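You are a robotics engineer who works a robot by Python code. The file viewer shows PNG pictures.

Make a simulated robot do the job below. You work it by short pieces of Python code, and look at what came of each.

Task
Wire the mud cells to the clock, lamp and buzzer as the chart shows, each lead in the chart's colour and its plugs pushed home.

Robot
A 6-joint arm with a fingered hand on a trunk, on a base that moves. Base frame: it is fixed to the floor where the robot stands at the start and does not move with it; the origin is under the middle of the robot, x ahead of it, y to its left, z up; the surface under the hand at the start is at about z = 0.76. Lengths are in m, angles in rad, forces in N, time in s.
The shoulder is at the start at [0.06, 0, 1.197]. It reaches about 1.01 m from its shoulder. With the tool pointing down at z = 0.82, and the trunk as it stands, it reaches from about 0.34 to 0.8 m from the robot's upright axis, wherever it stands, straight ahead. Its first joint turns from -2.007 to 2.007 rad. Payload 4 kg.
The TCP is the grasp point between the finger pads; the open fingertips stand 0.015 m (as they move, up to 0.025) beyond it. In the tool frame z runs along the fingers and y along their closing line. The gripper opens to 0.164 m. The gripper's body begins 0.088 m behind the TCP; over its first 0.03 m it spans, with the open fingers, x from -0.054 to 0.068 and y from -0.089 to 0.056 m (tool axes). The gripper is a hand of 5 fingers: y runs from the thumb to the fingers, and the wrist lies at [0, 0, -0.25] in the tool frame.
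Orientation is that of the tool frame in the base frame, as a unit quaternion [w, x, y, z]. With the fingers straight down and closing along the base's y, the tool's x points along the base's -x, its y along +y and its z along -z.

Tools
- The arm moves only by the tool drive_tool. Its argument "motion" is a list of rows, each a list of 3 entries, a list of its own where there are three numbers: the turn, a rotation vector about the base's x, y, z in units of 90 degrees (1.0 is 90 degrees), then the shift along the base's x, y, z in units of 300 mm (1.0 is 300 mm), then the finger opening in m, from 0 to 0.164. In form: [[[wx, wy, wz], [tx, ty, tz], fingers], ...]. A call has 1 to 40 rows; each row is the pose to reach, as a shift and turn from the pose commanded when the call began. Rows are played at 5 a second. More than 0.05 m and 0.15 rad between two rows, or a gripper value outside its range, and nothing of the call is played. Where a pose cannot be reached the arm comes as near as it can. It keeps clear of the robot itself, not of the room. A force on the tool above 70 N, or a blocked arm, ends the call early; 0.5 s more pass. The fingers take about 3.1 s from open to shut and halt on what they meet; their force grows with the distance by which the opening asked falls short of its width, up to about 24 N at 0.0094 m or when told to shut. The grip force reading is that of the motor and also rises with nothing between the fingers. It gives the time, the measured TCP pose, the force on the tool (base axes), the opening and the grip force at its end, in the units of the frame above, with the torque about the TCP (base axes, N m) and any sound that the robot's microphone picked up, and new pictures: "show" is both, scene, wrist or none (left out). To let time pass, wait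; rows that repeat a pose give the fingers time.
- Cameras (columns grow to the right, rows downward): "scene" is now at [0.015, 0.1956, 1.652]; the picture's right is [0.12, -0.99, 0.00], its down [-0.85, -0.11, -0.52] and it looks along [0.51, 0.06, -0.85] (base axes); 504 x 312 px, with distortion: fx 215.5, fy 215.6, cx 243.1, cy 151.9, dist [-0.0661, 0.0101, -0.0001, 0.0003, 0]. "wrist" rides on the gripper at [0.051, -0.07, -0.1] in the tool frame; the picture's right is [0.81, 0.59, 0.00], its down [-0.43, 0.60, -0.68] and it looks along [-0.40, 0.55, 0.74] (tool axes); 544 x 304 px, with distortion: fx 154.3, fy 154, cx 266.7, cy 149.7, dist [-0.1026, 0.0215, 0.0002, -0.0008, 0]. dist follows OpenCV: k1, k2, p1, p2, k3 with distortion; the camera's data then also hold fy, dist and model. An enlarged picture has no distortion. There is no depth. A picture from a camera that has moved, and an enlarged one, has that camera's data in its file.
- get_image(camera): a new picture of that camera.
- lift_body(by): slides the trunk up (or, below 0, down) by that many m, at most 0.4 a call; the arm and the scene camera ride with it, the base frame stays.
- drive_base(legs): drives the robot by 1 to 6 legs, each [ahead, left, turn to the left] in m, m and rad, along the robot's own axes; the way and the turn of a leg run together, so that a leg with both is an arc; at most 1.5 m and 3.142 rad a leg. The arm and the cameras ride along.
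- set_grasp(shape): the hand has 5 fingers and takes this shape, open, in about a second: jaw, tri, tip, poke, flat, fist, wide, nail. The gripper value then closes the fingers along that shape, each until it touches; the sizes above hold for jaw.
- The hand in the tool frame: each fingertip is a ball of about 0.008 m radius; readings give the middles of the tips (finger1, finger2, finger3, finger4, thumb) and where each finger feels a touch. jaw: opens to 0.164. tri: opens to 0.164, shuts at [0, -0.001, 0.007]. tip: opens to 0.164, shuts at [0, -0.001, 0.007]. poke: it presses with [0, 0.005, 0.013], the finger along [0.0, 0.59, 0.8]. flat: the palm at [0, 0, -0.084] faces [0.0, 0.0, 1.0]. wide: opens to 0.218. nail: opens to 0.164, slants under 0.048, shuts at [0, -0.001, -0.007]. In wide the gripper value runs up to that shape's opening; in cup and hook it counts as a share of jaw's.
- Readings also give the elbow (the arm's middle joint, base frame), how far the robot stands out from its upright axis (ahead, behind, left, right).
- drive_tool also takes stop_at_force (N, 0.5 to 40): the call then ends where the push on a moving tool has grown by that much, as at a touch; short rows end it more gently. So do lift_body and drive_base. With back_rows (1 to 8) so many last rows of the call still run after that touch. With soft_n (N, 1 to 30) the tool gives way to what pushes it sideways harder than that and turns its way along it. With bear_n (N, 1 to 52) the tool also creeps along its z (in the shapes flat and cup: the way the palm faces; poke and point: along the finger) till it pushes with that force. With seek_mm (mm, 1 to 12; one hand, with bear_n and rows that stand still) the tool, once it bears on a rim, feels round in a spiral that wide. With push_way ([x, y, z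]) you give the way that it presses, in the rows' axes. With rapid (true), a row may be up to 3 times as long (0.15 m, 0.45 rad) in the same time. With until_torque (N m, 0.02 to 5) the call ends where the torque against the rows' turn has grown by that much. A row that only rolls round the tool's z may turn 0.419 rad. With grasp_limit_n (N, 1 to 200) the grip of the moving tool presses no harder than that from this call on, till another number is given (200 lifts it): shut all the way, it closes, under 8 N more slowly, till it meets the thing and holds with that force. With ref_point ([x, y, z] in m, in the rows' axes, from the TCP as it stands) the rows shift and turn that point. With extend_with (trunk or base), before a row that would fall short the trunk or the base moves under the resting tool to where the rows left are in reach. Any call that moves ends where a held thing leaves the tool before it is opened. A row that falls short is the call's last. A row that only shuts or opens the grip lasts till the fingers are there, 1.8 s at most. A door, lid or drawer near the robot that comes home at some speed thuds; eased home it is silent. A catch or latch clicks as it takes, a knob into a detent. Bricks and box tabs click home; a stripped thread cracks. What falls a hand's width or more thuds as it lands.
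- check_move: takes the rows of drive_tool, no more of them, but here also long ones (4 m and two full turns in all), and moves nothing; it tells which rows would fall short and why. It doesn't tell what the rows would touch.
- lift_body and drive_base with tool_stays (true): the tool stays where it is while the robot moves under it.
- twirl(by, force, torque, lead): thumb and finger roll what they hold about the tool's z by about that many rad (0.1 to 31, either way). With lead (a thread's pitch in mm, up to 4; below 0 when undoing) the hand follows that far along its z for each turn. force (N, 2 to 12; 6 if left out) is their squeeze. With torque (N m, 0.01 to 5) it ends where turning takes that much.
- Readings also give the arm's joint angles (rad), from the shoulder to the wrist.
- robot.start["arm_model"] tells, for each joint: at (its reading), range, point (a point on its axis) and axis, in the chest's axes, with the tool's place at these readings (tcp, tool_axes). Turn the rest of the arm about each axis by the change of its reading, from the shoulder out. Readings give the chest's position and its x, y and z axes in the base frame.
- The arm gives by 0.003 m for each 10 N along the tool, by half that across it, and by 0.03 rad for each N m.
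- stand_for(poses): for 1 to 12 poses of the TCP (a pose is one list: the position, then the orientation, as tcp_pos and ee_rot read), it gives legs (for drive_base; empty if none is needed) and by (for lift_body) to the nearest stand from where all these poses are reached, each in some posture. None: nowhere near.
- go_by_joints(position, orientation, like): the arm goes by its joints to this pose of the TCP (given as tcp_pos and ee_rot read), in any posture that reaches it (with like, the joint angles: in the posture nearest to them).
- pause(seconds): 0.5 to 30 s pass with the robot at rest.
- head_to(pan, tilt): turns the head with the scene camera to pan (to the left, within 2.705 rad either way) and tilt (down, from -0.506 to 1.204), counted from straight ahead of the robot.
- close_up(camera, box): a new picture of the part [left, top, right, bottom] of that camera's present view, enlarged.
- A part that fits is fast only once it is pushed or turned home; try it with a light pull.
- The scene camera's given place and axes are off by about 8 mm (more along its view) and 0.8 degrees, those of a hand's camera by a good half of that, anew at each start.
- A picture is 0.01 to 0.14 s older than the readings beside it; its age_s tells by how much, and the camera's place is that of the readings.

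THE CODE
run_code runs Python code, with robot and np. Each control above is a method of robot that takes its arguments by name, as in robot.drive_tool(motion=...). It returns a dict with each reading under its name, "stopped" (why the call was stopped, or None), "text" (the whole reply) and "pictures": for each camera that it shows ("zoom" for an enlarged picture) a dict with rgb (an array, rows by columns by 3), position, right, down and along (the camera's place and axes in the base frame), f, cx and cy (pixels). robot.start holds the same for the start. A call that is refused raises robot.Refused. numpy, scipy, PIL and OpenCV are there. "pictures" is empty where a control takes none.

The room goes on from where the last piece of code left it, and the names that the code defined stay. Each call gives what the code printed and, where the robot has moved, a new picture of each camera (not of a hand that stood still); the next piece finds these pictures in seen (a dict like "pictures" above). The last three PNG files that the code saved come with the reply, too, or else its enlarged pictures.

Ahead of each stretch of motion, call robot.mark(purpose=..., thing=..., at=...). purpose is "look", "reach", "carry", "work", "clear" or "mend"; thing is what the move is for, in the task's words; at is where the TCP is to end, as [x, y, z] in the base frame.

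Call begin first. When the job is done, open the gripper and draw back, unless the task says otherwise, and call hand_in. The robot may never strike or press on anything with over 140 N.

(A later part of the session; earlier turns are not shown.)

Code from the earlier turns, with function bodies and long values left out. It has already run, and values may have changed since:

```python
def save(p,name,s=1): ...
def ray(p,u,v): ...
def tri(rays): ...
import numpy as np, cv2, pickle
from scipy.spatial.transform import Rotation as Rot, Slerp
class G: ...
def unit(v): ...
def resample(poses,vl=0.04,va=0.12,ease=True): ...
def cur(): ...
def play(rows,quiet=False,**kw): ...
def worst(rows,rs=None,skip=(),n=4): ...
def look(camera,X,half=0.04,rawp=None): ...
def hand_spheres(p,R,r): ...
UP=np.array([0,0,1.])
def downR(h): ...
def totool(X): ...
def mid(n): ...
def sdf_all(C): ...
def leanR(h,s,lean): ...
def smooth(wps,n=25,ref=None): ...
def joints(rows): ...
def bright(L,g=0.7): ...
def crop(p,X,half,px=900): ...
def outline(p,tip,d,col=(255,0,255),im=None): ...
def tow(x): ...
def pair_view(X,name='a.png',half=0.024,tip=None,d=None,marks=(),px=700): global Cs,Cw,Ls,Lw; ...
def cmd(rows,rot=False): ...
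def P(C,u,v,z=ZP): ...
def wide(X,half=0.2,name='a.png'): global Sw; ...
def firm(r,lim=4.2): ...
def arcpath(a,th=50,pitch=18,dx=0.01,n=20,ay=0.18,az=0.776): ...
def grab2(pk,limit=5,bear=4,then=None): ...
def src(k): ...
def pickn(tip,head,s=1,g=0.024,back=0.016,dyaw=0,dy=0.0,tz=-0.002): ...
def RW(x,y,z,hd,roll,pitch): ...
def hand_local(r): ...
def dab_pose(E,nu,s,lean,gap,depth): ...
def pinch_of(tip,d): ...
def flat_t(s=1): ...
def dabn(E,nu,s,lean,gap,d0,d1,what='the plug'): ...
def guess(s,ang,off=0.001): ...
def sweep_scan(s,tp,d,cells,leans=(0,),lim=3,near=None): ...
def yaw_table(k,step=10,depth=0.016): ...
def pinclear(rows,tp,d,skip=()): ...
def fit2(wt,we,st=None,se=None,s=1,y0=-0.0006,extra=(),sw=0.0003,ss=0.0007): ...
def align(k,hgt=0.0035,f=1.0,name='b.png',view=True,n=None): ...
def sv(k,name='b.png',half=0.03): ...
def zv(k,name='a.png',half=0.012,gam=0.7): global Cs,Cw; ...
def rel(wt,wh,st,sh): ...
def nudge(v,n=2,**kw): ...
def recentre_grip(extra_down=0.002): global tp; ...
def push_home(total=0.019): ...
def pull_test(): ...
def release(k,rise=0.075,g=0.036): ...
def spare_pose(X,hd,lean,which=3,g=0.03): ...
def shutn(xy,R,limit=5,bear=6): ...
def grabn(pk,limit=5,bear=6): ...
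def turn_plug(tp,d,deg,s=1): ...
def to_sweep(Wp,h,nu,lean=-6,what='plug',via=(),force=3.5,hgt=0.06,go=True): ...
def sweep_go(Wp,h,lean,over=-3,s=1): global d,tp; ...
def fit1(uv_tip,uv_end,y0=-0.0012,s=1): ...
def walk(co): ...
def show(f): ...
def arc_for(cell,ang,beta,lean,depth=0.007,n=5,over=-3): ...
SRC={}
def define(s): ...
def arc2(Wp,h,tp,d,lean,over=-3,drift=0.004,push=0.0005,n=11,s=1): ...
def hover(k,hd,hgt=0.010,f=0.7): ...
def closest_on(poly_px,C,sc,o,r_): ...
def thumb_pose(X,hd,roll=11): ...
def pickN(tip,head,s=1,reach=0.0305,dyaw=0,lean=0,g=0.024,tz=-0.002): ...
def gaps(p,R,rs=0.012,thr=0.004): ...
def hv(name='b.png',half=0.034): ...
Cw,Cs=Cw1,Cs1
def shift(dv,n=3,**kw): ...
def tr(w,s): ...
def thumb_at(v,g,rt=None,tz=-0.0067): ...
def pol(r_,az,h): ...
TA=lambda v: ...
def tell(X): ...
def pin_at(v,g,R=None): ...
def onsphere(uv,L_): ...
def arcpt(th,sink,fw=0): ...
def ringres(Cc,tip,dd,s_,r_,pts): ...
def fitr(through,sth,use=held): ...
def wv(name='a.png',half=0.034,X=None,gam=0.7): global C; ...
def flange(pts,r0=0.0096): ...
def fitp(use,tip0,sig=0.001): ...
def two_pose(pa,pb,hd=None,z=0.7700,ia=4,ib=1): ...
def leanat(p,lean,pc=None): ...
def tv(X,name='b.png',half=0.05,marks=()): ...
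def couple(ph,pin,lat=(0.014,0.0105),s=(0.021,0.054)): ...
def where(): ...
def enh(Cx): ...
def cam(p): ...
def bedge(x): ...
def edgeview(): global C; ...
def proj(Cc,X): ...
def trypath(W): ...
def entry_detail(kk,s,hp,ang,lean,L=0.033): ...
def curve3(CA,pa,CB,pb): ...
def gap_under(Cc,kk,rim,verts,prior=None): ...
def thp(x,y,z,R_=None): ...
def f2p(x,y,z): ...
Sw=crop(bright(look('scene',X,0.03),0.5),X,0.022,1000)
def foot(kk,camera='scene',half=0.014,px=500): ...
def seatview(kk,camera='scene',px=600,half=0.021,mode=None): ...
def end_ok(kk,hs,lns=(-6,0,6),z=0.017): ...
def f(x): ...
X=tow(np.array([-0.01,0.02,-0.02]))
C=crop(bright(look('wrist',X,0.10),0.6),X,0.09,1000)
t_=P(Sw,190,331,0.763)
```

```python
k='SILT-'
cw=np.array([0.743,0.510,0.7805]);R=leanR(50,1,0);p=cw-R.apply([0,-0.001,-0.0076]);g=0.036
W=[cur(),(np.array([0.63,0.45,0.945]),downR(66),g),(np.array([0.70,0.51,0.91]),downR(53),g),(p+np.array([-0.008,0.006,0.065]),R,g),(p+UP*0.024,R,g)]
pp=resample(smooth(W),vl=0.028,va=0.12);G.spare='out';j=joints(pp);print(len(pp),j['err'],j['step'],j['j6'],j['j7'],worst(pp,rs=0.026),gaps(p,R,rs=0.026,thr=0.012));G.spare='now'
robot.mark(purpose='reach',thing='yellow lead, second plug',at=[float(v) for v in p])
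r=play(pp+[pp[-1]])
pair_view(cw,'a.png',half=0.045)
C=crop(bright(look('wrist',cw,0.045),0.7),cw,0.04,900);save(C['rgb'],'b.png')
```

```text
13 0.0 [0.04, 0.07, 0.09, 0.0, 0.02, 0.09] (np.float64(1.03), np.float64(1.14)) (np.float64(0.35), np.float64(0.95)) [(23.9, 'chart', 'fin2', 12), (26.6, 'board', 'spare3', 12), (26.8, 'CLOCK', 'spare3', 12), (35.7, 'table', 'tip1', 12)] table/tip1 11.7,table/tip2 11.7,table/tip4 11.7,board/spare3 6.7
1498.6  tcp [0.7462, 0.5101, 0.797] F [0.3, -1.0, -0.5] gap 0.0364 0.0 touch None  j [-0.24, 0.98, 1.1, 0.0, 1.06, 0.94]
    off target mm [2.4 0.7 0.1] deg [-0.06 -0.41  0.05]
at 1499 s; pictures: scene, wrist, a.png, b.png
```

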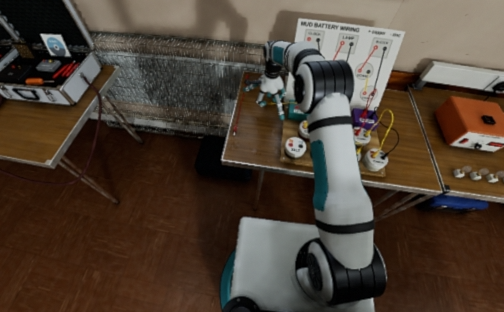

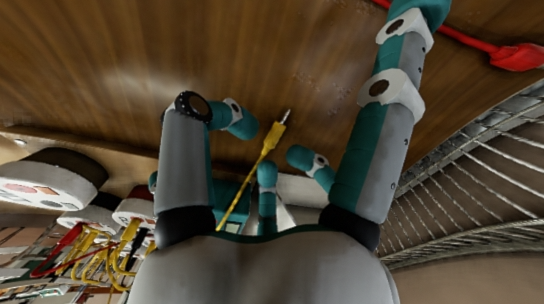

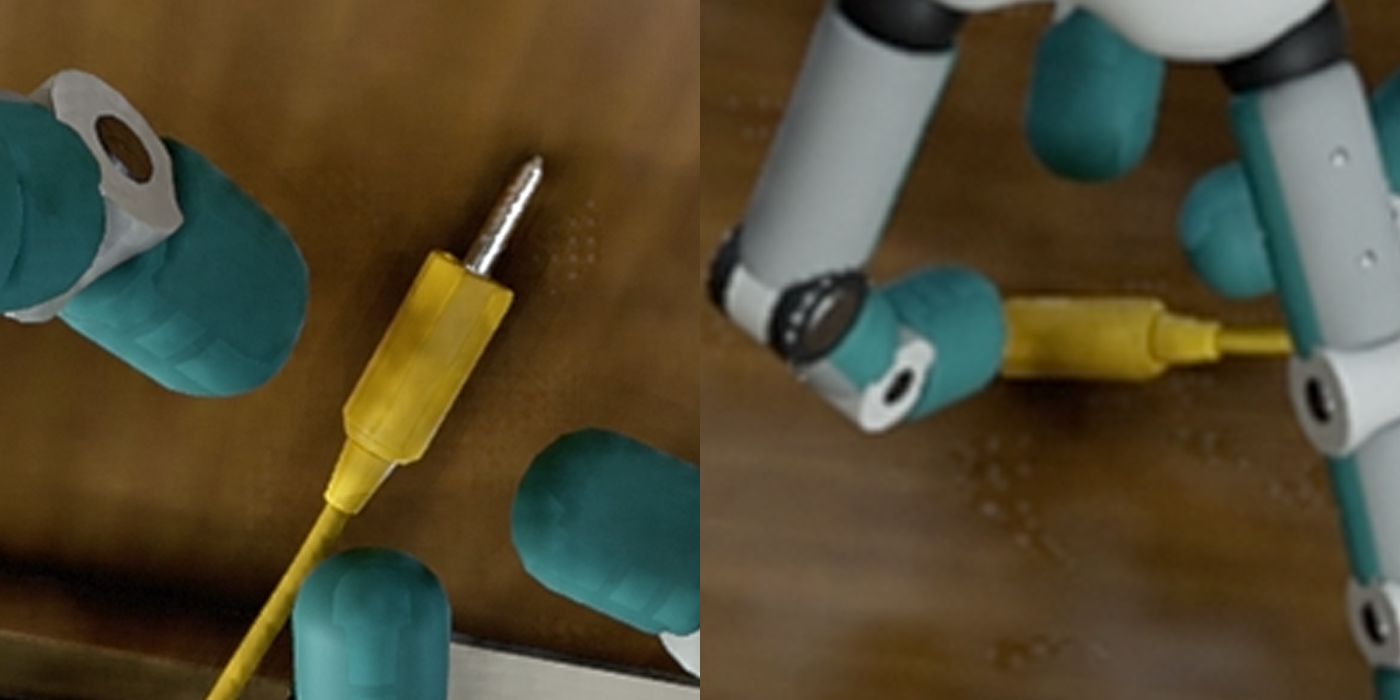

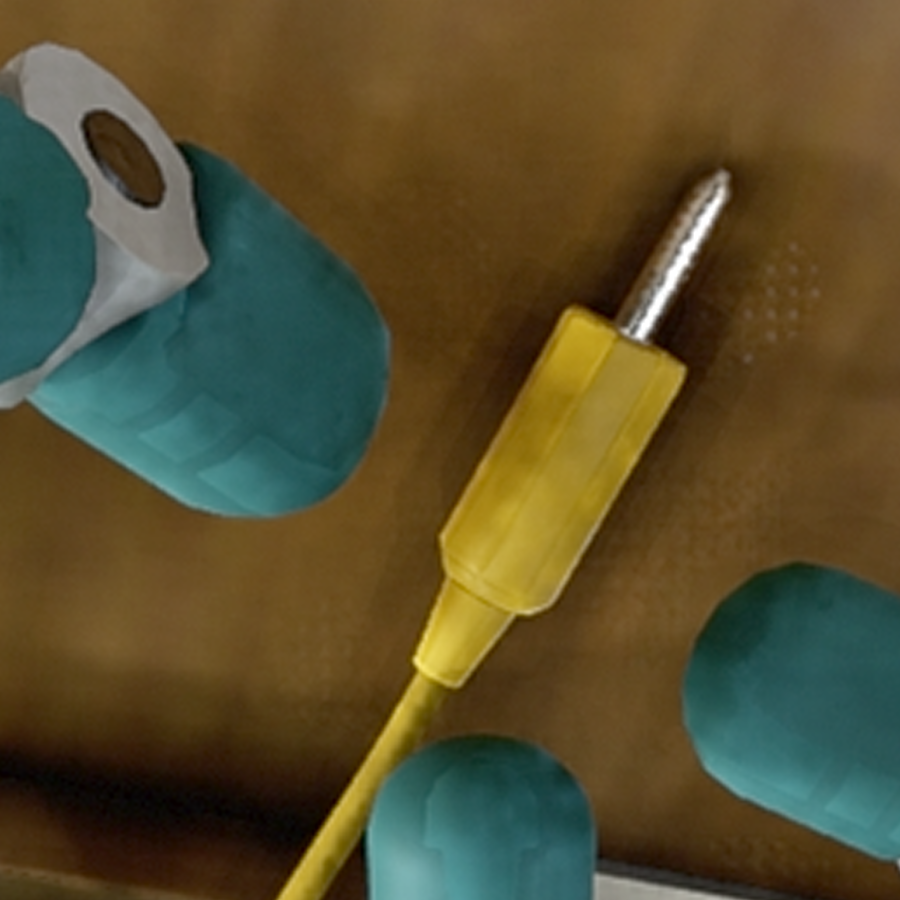

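```python
define('''
def fitL(rg,tip_px,end_px,se=None,th0=30,hd0=55,zt=0.7617,sz=0.001):
    """a plug that leans with its pin on the table"""
    T0=P(C,*tip_px,zt)
    def f(x):
        a=T0+x[:3]*1e-3;th,hd=np.radians(th0+x[3]*2),hd0+x[4]*2
        dd=hvec(hd)*np.cos(th)-UP*np.sin(th);o=[]
        for nm,q in rg.items(): o+=list(np.array(ringres(C,a,dd,*RING[nm],q))/(6*C['f']/2000))
        oo,r_=ray(C,*tip_px);o+=list(np.cross(a-oo,r_)/0.0003);o.append((a[2]-zt)/sz)
        oo,r_=ray(C,*end_px);o+=list(np.cross(a-dd*0.0555-oo,r_)/0.0003)
        if se is not None:
            oo,r_=ray(Cs,se[0]-700,se[1]);o+=list(np.cross(a-dd*0.0555-oo,r_)/0.0012)
        return np.array(o),a,dd
    x=np.zeros(5)
    for it in range(25):
        r0=f(x)[0];J_=np.array([(f(x+0.3*np.eye(5)[i])[0]-f(x-0.3*np.eye(5)[i])[0])/0.6 for i in range(5)]).T
        st=-np.linalg.solve(J_.T@J_+0.02*np.eye(5),J_.T@r0);x=x+st*min(1,4/max(1e-9,np.abs(st).max()))
    r0,Tw,Dw=f(x);print(Tw,'slant',round(th0+2*x[3],1),'head',round(hd0+2*x[4],1),r0.round(1))
    im=outline(C,Tw,Dw);o=outline(Cs,Tw,Dw);b=np.zeros((900,700,3),np.uint8);b[:700]=o
    save(np.hstack([im,b]),'b.png');return Tw,Dw
''')
rg={'bot':[(570,308),(685,368)],'sh':[(441,538),(552,605)],'bb':[(447,576),(515,614)],'be':[(415,660),(459,686)]}
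Tw,Dw=fitL(rg,(725,171),(436,674))
Tw,Dw=fitL(rg,(725,171),(436,674),se=(1217,341))
print(tri([ray(C,436,674),ray(Cs,517,341)]))
```

```text
[0.7632 0.5332 0.7616] slant 20.7 head 72.9 [ 1.7  2.6  0.2  0.7  0.5  0.2  0.2  0.1 -1.7  0.3 -0.6 -0.1 -0.3  0.2 -0.2]
[0.7632 0.5332 0.7616] slant 20.7 head 72.9 [ 1.7  2.6  0.2  0.7  0.5  0.2  0.1  0.1 -1.7  0.3 -0.6 -0.1 -0.3  0.2 -0.2 -0.   0.1 -0. ]
(array([0.7478, 0.4835, 0.7812]), [np.float64(3.5856466977384675e-05), np.float64(3.585646697747282e-05)])
at 1499 s; pictures: b.png
```

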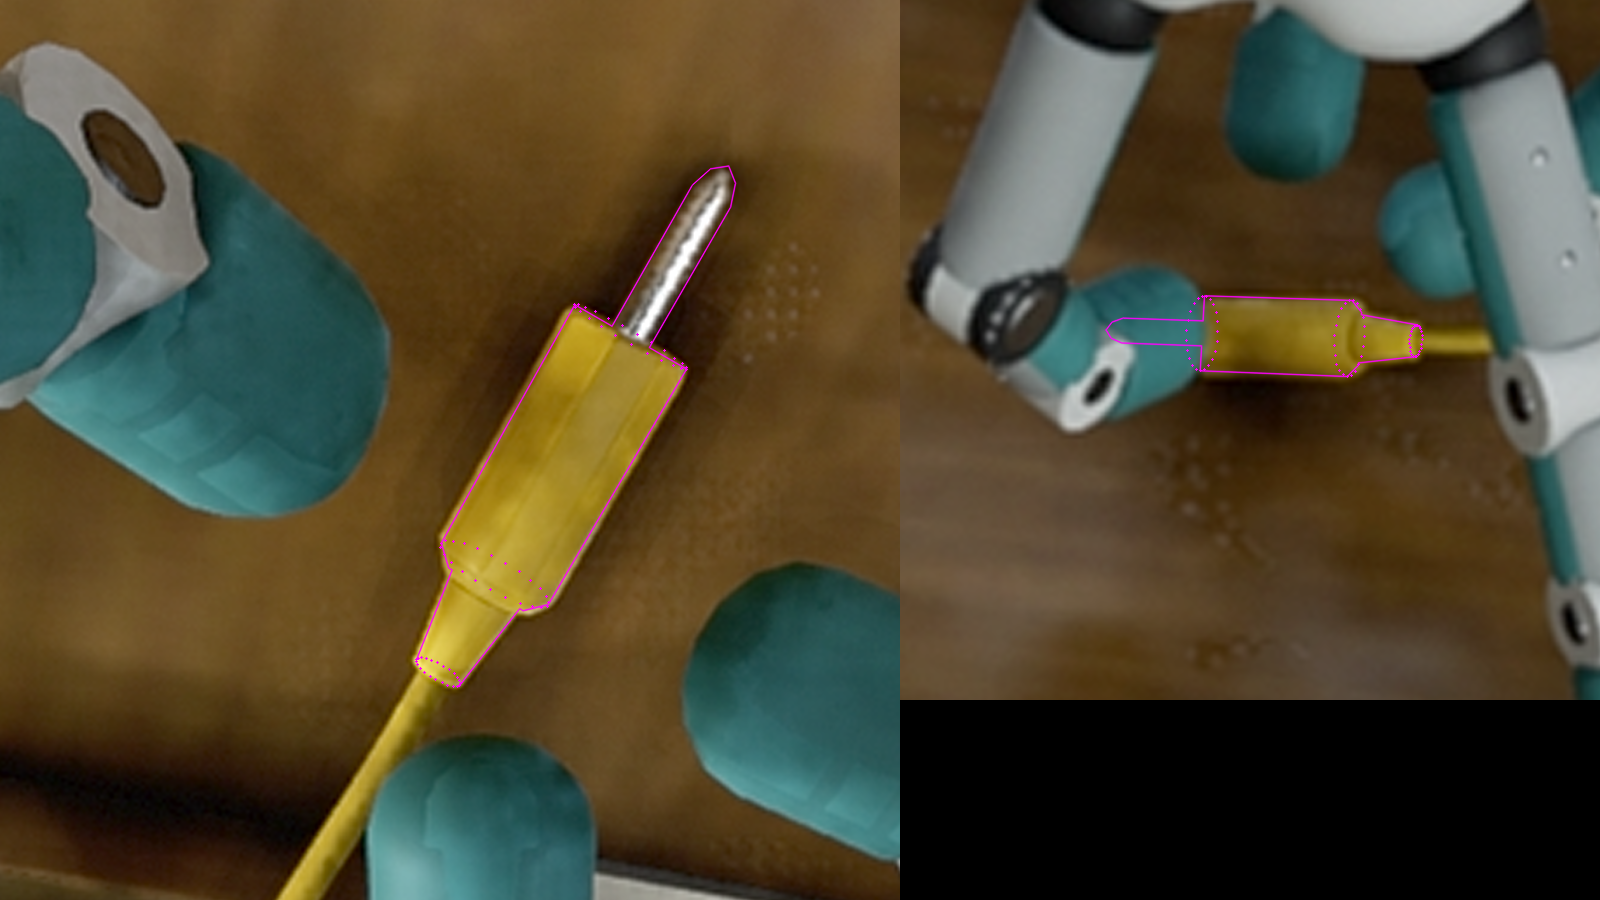

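```python
cw=Tw-Dw*0.0315;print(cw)
for hd in (52,55,57,59,62):
    for ln in (2,3.5,5):
        R=leanR(hd,1,ln);p=cw+UP*0.0008-R.apply([0,-0.001,-0.0078])
        f_=lambda s: ','.join(x for x in s.split(',') if not (x.startswith('table') and 'spare' not in x))
        G.spare='out';a_=gaps(p,R,rs=0.022,thr=0.007);G.spare='in';b_=gaps(p,R,rs=0.013,thr=0.006)
        print(hd,ln,f_(a_),'|',f_(b_))
G.spare='now'
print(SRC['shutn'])
```

```text
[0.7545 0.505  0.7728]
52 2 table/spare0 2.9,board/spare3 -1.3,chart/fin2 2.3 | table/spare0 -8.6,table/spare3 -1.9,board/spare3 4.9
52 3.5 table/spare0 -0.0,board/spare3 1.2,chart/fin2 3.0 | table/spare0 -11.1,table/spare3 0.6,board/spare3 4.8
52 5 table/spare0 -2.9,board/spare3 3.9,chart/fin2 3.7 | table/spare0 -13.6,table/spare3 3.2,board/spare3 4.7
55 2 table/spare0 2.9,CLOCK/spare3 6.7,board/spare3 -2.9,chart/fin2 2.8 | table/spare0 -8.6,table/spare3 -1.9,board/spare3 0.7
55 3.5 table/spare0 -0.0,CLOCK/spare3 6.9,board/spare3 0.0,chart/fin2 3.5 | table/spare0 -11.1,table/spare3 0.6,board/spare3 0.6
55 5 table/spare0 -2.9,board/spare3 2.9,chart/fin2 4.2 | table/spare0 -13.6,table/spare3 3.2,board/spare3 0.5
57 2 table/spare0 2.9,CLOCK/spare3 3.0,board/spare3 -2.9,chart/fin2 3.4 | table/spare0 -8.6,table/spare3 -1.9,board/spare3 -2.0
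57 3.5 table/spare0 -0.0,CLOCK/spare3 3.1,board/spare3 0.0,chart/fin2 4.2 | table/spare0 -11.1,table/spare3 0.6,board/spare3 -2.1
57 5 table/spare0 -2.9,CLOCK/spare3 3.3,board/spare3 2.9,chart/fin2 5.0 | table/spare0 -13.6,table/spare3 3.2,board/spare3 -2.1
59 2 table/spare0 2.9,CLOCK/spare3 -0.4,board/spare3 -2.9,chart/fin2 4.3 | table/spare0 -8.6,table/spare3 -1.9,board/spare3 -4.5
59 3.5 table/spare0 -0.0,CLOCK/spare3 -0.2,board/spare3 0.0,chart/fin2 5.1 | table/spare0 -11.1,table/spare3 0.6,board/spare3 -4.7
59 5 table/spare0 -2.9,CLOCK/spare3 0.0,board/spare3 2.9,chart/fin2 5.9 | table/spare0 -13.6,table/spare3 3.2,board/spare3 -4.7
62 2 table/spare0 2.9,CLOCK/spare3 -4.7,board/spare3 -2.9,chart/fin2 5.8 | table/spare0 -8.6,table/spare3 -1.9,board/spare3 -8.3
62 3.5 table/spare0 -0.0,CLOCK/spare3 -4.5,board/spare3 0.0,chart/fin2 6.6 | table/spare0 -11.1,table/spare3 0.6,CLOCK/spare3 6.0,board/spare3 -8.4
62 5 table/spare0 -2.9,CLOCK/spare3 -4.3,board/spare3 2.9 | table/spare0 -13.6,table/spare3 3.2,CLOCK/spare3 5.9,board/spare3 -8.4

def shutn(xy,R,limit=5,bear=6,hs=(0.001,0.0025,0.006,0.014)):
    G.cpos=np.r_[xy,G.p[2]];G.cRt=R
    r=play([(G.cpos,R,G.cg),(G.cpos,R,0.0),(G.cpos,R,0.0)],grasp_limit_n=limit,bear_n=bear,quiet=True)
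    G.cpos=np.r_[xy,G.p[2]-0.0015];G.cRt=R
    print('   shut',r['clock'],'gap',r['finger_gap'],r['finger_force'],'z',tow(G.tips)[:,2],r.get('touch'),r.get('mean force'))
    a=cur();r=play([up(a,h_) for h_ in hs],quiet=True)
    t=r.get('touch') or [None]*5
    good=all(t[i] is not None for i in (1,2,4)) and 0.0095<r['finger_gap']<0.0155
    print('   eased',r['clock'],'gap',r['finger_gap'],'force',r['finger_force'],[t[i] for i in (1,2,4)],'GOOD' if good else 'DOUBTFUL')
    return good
at 1499 s; pictures: none, as the robot has not moved
```

```python
R=leanR(55,1,3.3);p=cw+UP*0.001-R.apply([0,-0.001,-0.0078])
b=cmd([(p,R,0.03)],rot=True)[0];a=cur()
rows=[(a[0]+(b[0]-a[0])*np.array([0.6,0.6,0.3]),Slerp([0,1],Rot.concatenate([a[1],b[1]]))(0.6),0.032),(b[0]+UP*0.008,b[1],0.03),(b[0]+UP*0.003,b[1],0.03),b,b]
robot.mark(purpose='reach',thing='yellow lead, second plug',at=[float(v) for v in p])
r=play(rows,stop_at_force=5);print(G.p-p,G.tips)
pair_view(cw,'a.png',half=0.045)
C=crop(bright(look('wrist',cw,0.045),0.7),cw,0.04,900);save(np.hstack([C['rgb'],outline(C,Tw,Dw)]),'b.png')
```

```text
1500.6  tcp [0.7539, 0.5022, 0.766] F [-1.0, 0.8, -0.3] gap 0.0307 0.1 touch None  j [-0.24, 1.09, 0.98, -0.04, 1.12, 0.87]
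    off target mm [ 1.3 -1.1  0.1] deg [ 0.2  -0.34 -0.03]
[-0.0012 -0.0019  0.    ] [[ 0.1118 -0.0355 -0.0106]
 [ 0.0127  0.0188 -0.0083]
 [-0.0142  0.0189 -0.008 ]
 [-0.113  -0.0373 -0.0109]
 [-0.0004 -0.0225 -0.0069]]
at 1501 s; pictures: scene, wrist, a.png, b.png
```

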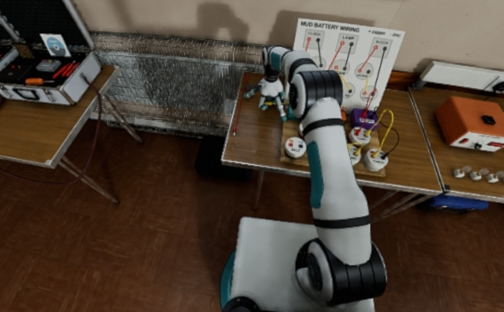

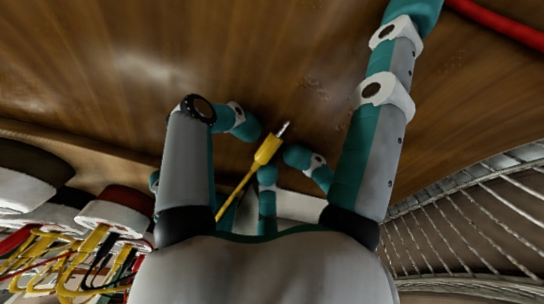

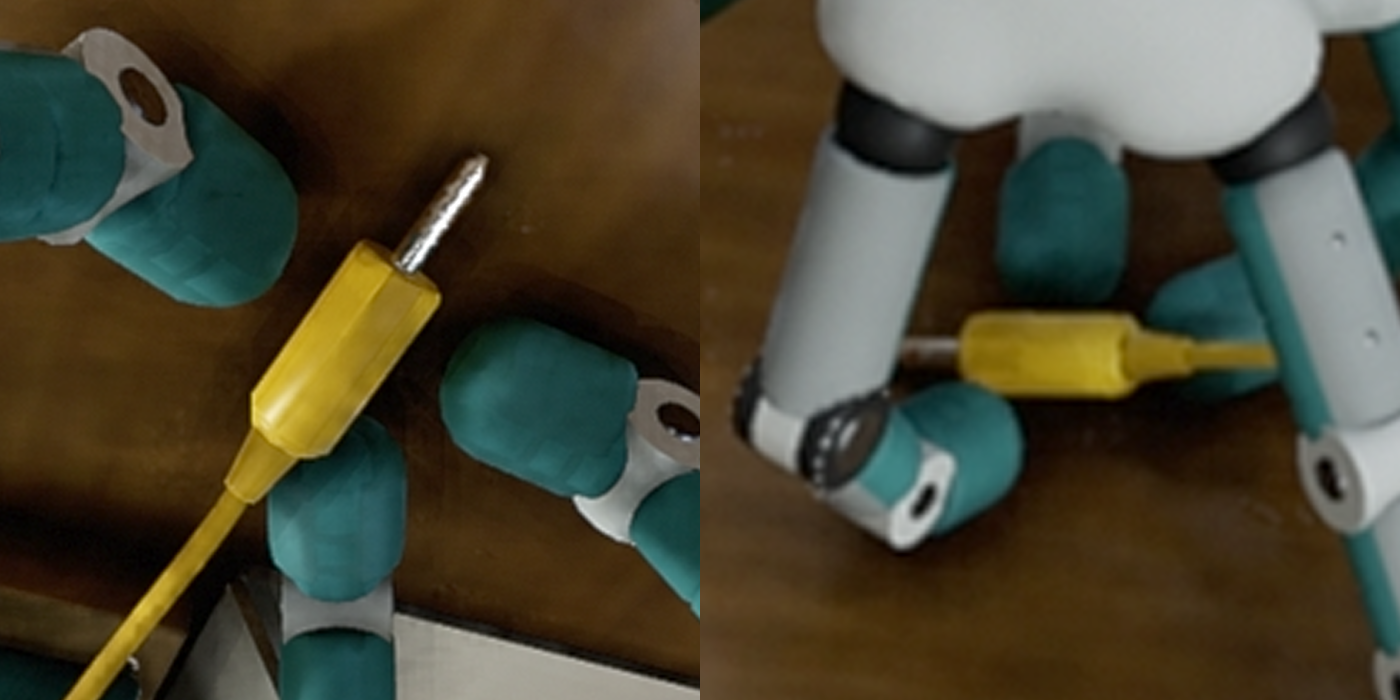

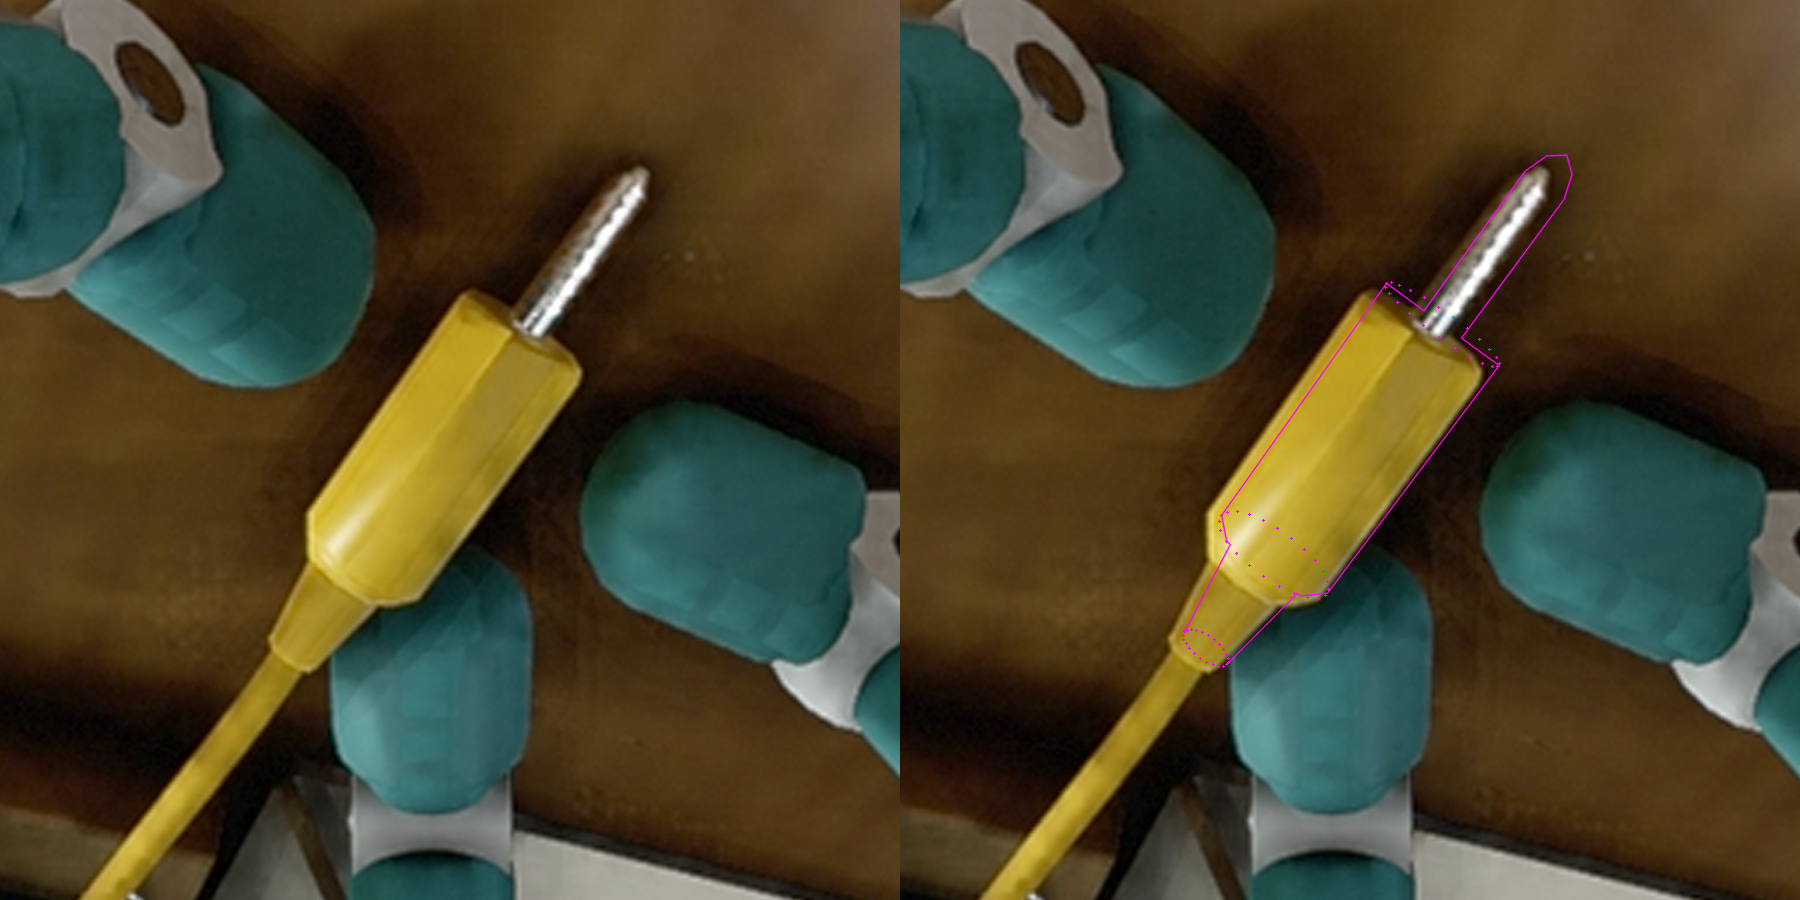

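```python
rg={'bot':[(468,292),(582,374)],'sh':[(307,516),(420,597)],'bb':[(314,565),(376,604)],'be':[(270,642),(312,672)]}
Tw,Dw=fitL(rg,(643,170),(290,657),se=(1190,355),th0=21,hd0=73,sz=0.002)
tt=totool(Tw);dd=G.R.inv().apply(Dw);print(tt,dd,np.degrees(np.arctan2(dd[2],dd[0])))
for s_ in (0.024,0.0315,0.039): print(((tt-dd*s_)*1000).round(1))
```

```text
[0.7624 0.5315 0.7606] slant 22.2 head 72.4 [ 1.9  2.   0.6  0.7  0.3 -0.3 -0.2 -0.  -2.5  0.4 -1.  -0.5 -0.4  0.1 -0.2  0.5 -0.4  0.5]
[ 0.0291 -0.0098  0.0039] [ 0.9023 -0.2771  0.3301] 20.096365041353085
[ 7.5 -3.2 -4.1]
[ 0.7 -1.1 -6.5]
[-6.1  1.  -9. ]
at 1501 s; pictures: b.png
```

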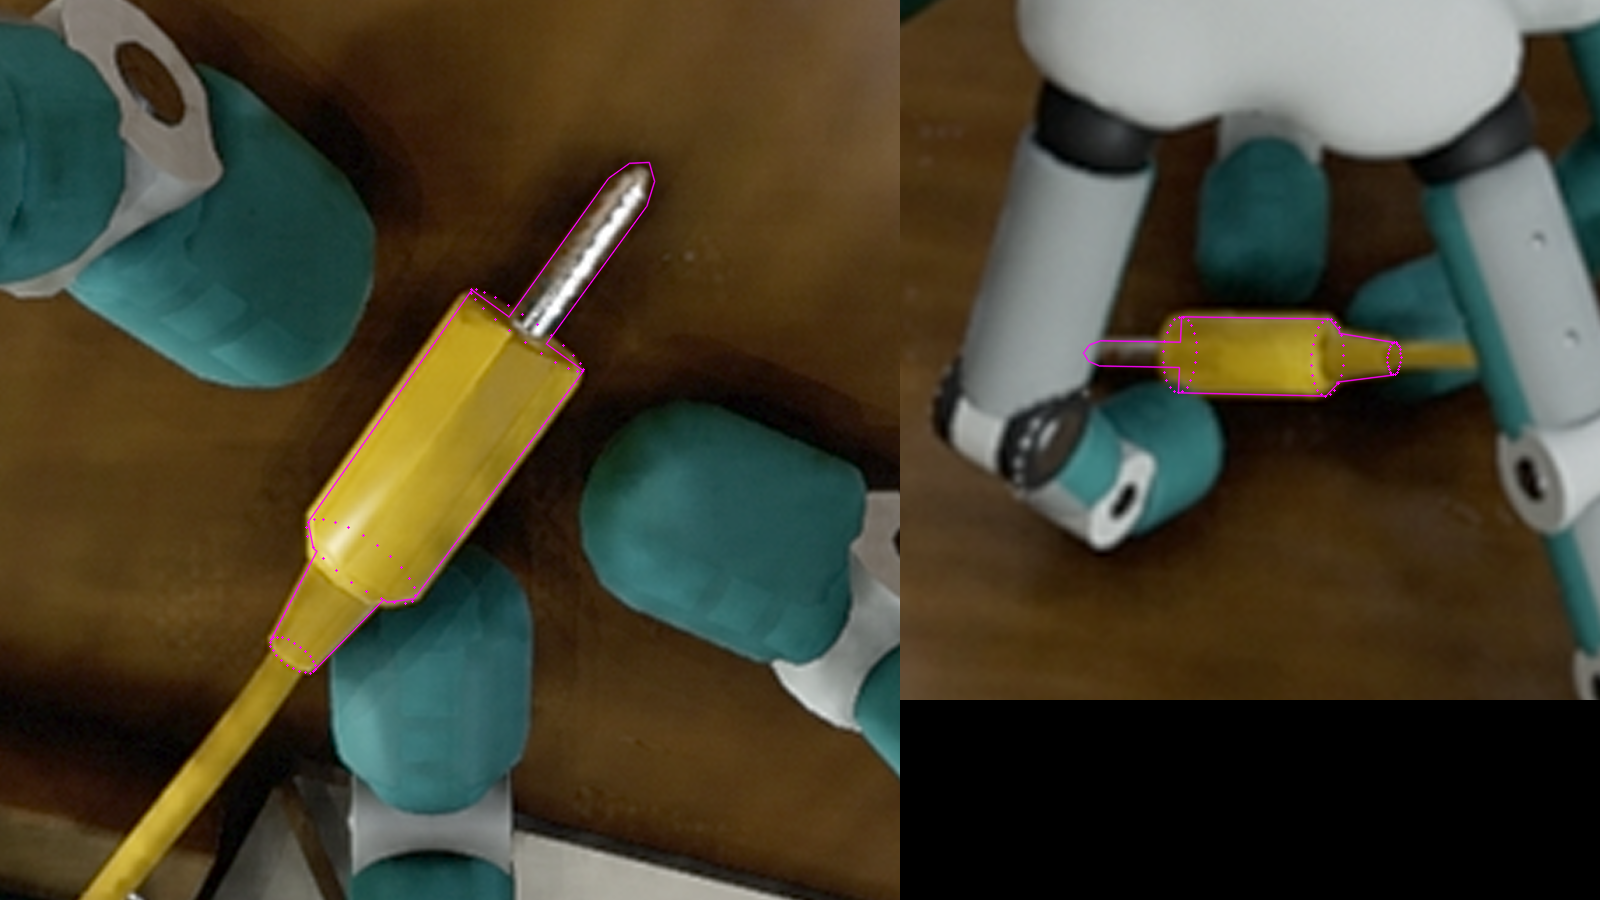

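```python
a=cur()
r=play([(a[0],a[1],0.0),(a[0],a[1],0.0),(a[0],a[1],0.0)],grasp_limit_n=5)
print(G.tips)
d=unit(np.array([0.94,-0.05,0.33]));tp=np.array([0,-0.0012,-0.0065])+d*0.031
wv('a.png')
```

```text
1502.3  tcp [0.7543, 0.5031, 0.7677] F [-0.5, 0.6, 4.3] gap 0.0096 4.9 touch [[0.106, -0.0335, 0.0024], [0.0062, 0.0057, -0.0071], [-0.0061, 0.0068, -0.0112], [-0.1091, -0.0337, -0.0012], [0.0012, -0.0059, -0.0095]]  j [-0.24, 1.09, 0.97, -0.04, 1.13, 0.87]
    off target mm [ 1.7 -0.2  1.8] deg [ 0.19 -0.09 -0.03]
[[ 0.1058 -0.0336 -0.0038]
 [ 0.0082  0.0107 -0.0073]
 [-0.0074  0.0115 -0.0087]
 [-0.1087 -0.0348 -0.0071]
 [-0.001  -0.0119 -0.0079]]
at 1502 s; pictures: scene, wrist, a.png
```

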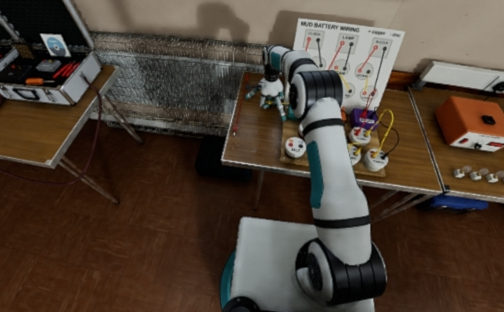

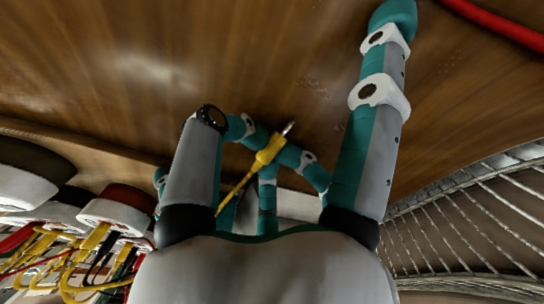

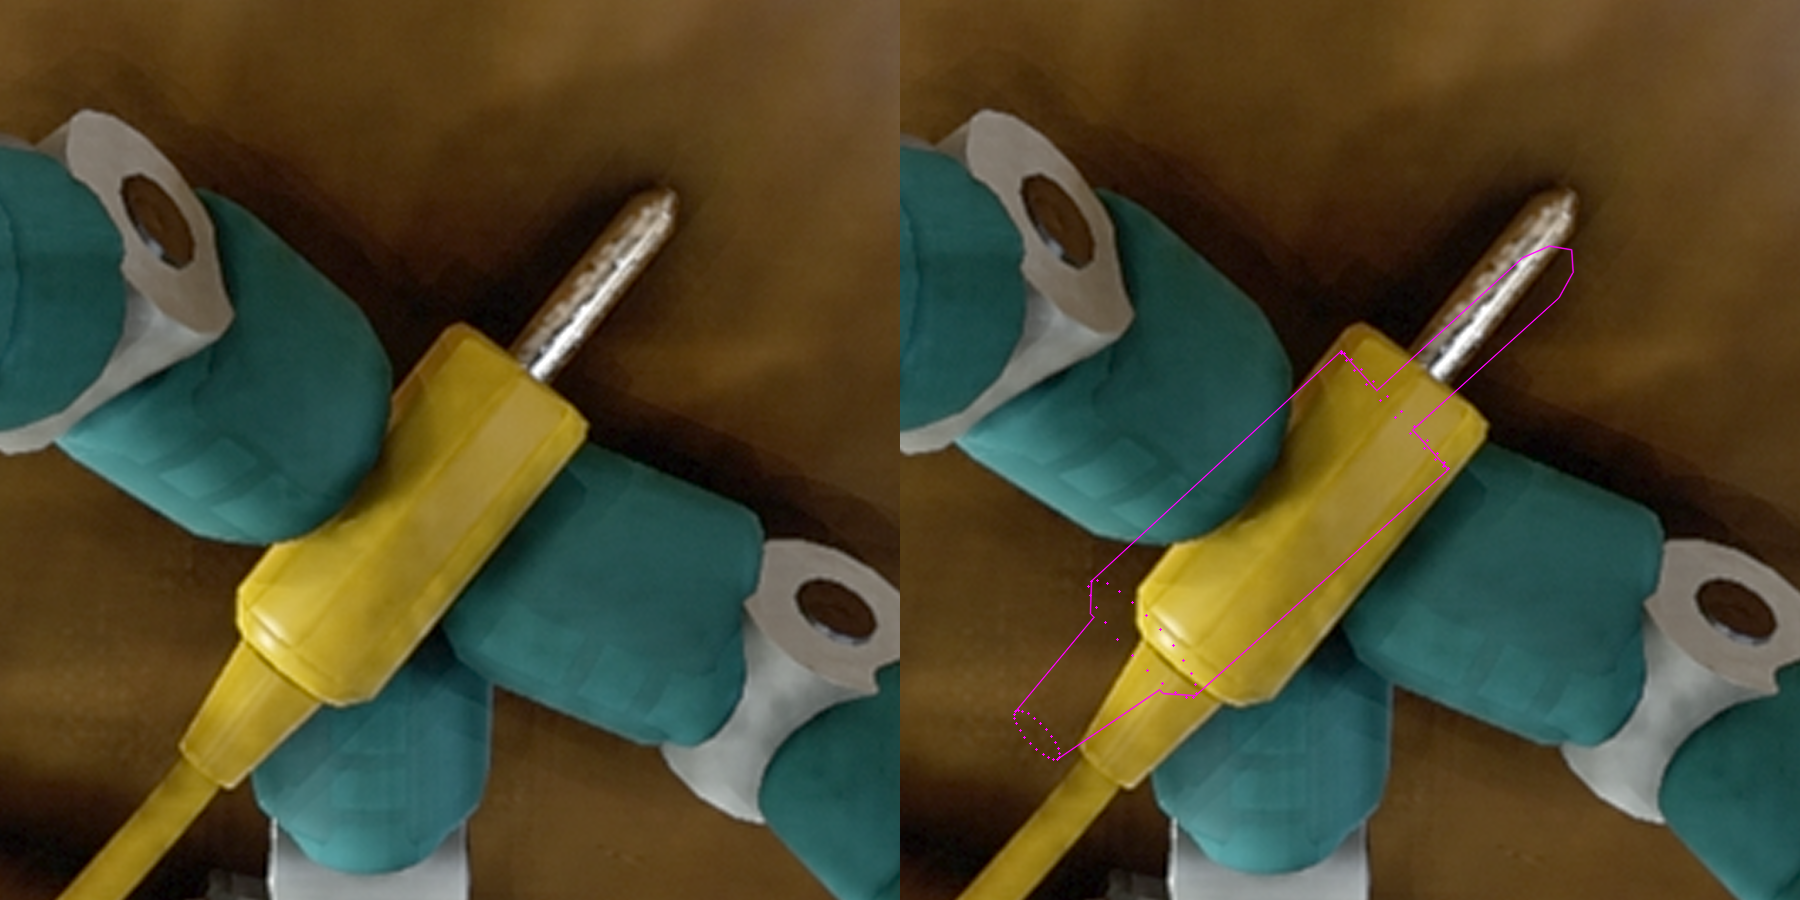

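```python
tp,d=fitR({'bot':[(456,323),(588,428)],'sh':[(238,594),(372,700)],'bb':[(247,642),(322,702)],'be':[(180,747),(232,788)]},pts=[(0,(672,190))])
save(outline(C,tow(tp),G.R.apply(d)),'b.png')
```

```text
tip [ 0.0313 -0.0048  0.0076] down 31.6 side -5.8 pinch [ 0.0012 -0.0013 -0.0109] reach 0.0354 offs -3.2 rms 1.45 tips [np.float64(0.0127), np.float64(0.0136), np.float64(0.0113)]
at 1502 s; pictures: b.png
```

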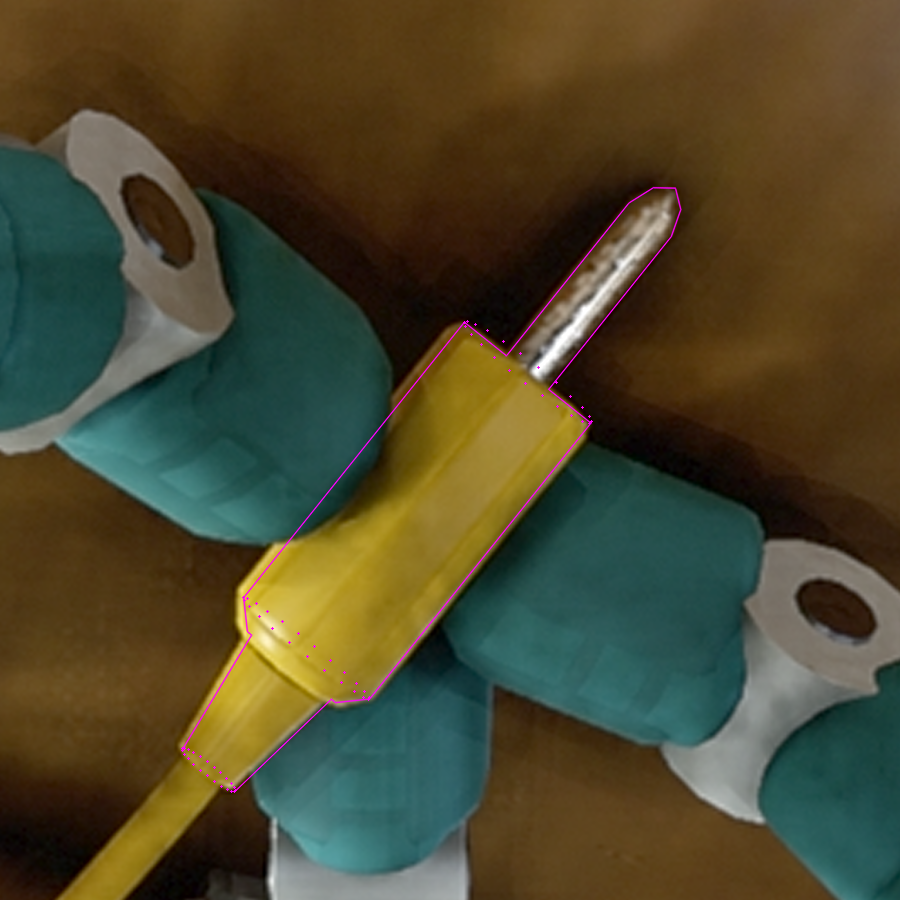

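```python
k='SILT-'
keep=G.tips.copy()
for hds in ((60,70,80,90,100),(110,120,130,140,150)): pose_scan((24,30,35),hds)
end_scan(range(46,150,6),(0,5))
```

```text
lean 24 slant 55 60(h49): -0 pPEAT+/fin2, up 15 SILT/fin1, see -3 | 70(h59): 1 SILT/spare0, up 15 SILT/fin1, see -8 | 80(h69): 1 SILT/spare0, up 15 SILT/fin1, see -4 | 90(h79): 2 SILT/spare0, up 15 SILT/fin1, see 3 | 100(h89): 3 SILT/spare0, up 15 SILT/fin1, see 10
lean 30 slant 61 60(h47): 0 SILT/spare0, up 13 SILT/fin1, see -5 | 70(h57): -1 SILT/spare0, up 13 SILT/fin1, see -4 | 80(h67): -1 SILT/spare0, up 13 SILT/fin1, see -8 | 90(h77): -0 SILT/spare0, up 13 SILT/fin1, see -4 | 100(h87): 1 SILT/spare0, up 13 SILT/fin1, see 2
lean 35 slant 66 60(h45): -2 SILT/spare0, up 6 board/spare0, see -6 | 70(h55): -3 SILT/spare0, up 8 board/spare0, see -6 | 80(h65): -3 SILT/spare0, up 8 board/spare0, see -5 | 90(h75): -3 SILT/spare0, up 8 board/spare0, see -9 | 100(h85): -1 SILT/spare0, up 6 board/spare0, see -5
lean 24 slant 55 110(h99): 5 pPEAT-/spare3, up 6 pPEAT-/spare3, see 12 | 120(h109): 8 SILT/spare0, up 6 pPEAT-/spare3, see 3 | 130(h119): 11 SILT/spare0, up 15 SILT/fin1, see -9 | 140(h129): 13 SILT/fin1, up 15 SILT/fin1, see 2 | 150(h139): 13 SILT/fin1, up 15 SILT/fin1, see -2
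lean 30 slant 61 110(h97): 3 SILT/spare0, up 12 board/spare0, see 8 | 120(h107): 6 SILT/spare0, up 12 board/spare0, see 6 | 130(h117): 9 SILT/spare0, up 13 SILT/fin1, see 2 | 140(h127): 12 SILT/spare0, up 13 SILT/fin1, see -4 | 150(h137): 13 SILT/fin1, up 13 SILT/fin1, see -5
lean 35 slant 66 110(h95): 1 SILT/spare0, up 6 board/spare0, see 0 | 120(h105): 3 SILT/spare0, up 6 board/spare0, see 6 | 130(h115): 6 SILT/spare0, up 8 board/spare0, see -1 | 140(h125): 8 board/spare0, up 12 SILT/fin1, see -4 | 150(h135): 10 board/spare0, up 12 SILT/fin1, see -14
46/+0: 1(plug PEAT+,fin2) | 46/+5: 4(plug PEAT+,fin2) | 52/+0: 6(plug PEAT+,fin2) | 52/+5: 7(SILT,tip1) | 58/+0: 8(SILT,tip1) | 58/+5: 7(SILT,tip1) | 64/+0: 8(SILT,tip1) | 64/+5: 7(SILT,tip1) | 70/+0: 7(PEAT,spare3) | 70/+5: 7(SILT,tip1) | 76/+0: -1(PEAT,spare3) | 76/+5: 5(PEAT,spare3) | 82/+0: -4(PEAT,spare3) | 82/+5: 4(PEAT,spare3) | 88/+0: -4(PEAT,spare3) | 88/+5: 4(PEAT,spare3) | 94/+0: -4(PEAT,spare3) | 94/+5: 4(PEAT,spare3) | 100/+0: -4(PEAT,spare3) | 100/+5: -3(plug PEAT-,spare3) | 106/+0: -6(plug PEAT-,spare3) | 106/+5: -6(plug PEAT-,spare3) | 112/+0: -4(PEAT,spare3) | 112/+5: -0(plug PEAT-,spare3) | 118/+0: -4(PEAT,spare3) | 118/+5: 4(PEAT,spare3) | 124/+0: -4(PEAT,spare3) | 124/+5: 4(PEAT,spare3) | 130/+0: -4(PEAT,spare3) | 130/+5: 4(PEAT,spare3) | 136/+0: 1(PEAT,spare3) | 136/+5: 7(PEAT,spare3) | 142/+0: 8(SILT,tip1) | 142/+5: 7(SILT,tip1) | 148/+0: 1(CLAY,spare3) | 148/+5: 6(CLAY,spare3)
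at 1502 s; pictures: none, as the robot has not moved
```

```python
for f in ('handclear','gaps','sdf_all','cylsdf'):
    print(SRC.get(f)) if SRC.get(f) else show(globals()[f])
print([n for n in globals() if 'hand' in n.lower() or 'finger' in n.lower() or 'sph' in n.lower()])
```

```text
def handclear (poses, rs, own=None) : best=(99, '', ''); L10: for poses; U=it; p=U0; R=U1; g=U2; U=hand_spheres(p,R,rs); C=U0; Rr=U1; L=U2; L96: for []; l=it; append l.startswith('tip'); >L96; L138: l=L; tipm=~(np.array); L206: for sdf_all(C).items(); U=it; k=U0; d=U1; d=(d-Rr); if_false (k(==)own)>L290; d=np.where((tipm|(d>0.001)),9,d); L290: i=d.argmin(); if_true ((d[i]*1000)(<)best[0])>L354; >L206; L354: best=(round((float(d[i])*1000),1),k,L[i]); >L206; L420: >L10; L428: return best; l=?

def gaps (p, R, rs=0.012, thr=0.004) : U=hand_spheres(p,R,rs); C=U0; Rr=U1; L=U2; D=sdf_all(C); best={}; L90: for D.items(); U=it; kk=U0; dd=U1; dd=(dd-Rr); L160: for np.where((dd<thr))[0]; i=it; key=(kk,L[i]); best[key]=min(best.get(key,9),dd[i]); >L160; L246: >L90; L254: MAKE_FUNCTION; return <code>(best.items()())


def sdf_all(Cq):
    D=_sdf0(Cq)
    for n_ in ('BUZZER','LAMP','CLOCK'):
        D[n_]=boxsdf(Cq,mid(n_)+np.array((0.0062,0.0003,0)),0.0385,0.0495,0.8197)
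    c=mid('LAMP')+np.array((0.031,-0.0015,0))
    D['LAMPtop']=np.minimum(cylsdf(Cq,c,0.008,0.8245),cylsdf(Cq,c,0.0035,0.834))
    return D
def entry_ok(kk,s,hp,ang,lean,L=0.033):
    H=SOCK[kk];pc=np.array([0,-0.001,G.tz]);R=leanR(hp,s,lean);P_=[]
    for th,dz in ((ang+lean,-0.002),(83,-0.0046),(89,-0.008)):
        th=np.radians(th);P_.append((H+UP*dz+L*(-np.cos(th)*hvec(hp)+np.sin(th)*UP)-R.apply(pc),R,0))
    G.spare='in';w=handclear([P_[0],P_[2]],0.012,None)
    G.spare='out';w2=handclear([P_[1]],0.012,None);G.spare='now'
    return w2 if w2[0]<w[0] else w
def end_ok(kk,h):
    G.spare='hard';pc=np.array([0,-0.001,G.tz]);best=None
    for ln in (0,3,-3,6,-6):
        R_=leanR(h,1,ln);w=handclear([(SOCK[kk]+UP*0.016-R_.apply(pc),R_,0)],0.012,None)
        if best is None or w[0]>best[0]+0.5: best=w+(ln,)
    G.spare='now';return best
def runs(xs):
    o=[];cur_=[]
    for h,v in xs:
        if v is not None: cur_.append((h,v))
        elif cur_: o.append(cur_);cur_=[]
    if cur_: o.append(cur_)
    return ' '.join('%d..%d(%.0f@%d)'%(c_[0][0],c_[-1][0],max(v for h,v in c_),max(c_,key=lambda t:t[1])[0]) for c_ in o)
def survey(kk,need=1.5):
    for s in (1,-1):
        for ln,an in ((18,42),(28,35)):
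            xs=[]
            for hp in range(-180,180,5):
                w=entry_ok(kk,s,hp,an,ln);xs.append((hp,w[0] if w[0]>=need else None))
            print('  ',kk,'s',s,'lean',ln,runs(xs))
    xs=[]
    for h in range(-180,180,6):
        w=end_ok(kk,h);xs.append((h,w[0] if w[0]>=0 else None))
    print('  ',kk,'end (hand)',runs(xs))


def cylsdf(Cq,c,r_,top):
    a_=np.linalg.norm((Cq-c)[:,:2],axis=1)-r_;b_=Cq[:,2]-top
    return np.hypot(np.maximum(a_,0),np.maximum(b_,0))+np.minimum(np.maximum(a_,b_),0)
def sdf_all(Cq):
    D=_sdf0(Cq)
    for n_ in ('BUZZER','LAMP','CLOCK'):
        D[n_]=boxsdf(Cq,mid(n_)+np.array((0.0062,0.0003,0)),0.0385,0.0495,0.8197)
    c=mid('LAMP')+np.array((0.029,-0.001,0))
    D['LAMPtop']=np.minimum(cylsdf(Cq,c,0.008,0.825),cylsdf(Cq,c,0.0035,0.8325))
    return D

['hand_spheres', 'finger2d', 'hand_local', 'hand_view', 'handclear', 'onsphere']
at 1502 s; pictures: none, as the robot has not moved
```

```python
show(hand_spheres);show(hand_local)
p_=hole_pose(k,80,30,h=-0.002)
G.spare='now';Cq,Rr,L=hand_spheres(p_[0],p_[1],0.012)
i=[j for j,l in enumerate(L) if l=='spare0'];print(np.c_[(Cq[i]-mid('SILT'))*1000,Rr[i]*1000,(sdf_all(Cq)['SILT'][i]-Rr[i])*1000].round(1))
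```

```text
def hand_spheres (p, R, r) : U=hand_local(r); C=U0; Rr=U1; L=U2; return ((np.asarray(p)+R.apply(C)),Rr,L)

def hand_local (r) : key=(round(float(r),3),G.spare,G.tz); if_false (key in _H)>L144; return _H[key]; L144: C=[]; Rr=[]; L=[]; L186: for enumerate(AZ); U=it; i=U0; a=U1; sp=(i in (0, 3)); if_false sp>L314; L278: for []; s=it; append finger2d(*s,**); >L278; L304: s=SPARE[G.spare]; >L398; L314: L398: L400: for [finger2d(max((key[0]-0.001),0.013),G.tz)]; J=it; L428: for enumerate(((6, 0.01), (4, 0.009), (3, 0.0085))); U=it; j=U0; U=U1; n=U0; rad=U1; L502: for np.linspace(0,1,(n+1))[1:]; s=it; c=(J[j]+((J[(j+1)]-J[j])*s)); C.append([(c[0]*np.cos(a)),(c[0]*np.sin(a)),c[1]]); Rr.append(rad); if_false sp>L772; >L802; L772: if_false (j(==)2)>L794; >L802; L794: L802: ('tip%d'%i)(('fin%d'%i)); >L502; L816: ('spare%d'%i); >L428; L824: L.append; >L400; L832: >L186; L842: L850: for ((-0.1, 0.04, 0.018), (-0.122, 0.04, 0.018), (-0.16, 0.022, 0.02), (-0.2, 0.025, 0.025), (-0.25, 0.03, 0.03)); U=it; z=U0; rr=U1; sr=U2; L940: for np.linspace(0,(2*np.pi),15,endpoint=False); a=it; C.append([(rr*np.cos(a)),(rr*np.sin(a)),z]); Rr.append(sr); if_false (z(>)-0.13)>L1144; >L1146; L1144: L1146: 'palm'('wrist'); >L940; L1160: L.append; >L850; L1168: C=(C+=[(0.056, -0.077, -0.111),(0.042, -0.058, -0.125)]); Rr=(Rr+=[0.021,0.012]); L=(L+=['cam','cam']); _H[key]=(np.array(C),np.array(Rr),L); return _H[key]; s=~

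[[ 11.3  38.1  67.2  10.   57.2]
 [ 10.4  41.3  59.2  10.   49.3]
 [  9.5  44.4  51.2  10.   41.5]
 [  8.6  47.6  43.1  10.   34. ]
 [  7.7  50.7  35.1  10.   27. ]
 [  6.8  53.9  27.1  10.   20.9]
 [  5.4  53.6  18.7   9.   14.6]
 [  4.1  53.3  10.3   9.    8.3]
 [  2.7  53.    1.9   9.    4.7]
 [  1.4  52.7  -6.5   9.    4.2]
 [  0.1  50.8 -13.1   8.5   2.8]
 [ -1.1  48.9 -19.7   8.5   0.9]
 [ -2.4  47.  -26.3   8.5  -1. ]]
at 1502 s; pictures: none, as the robot has not moved
```

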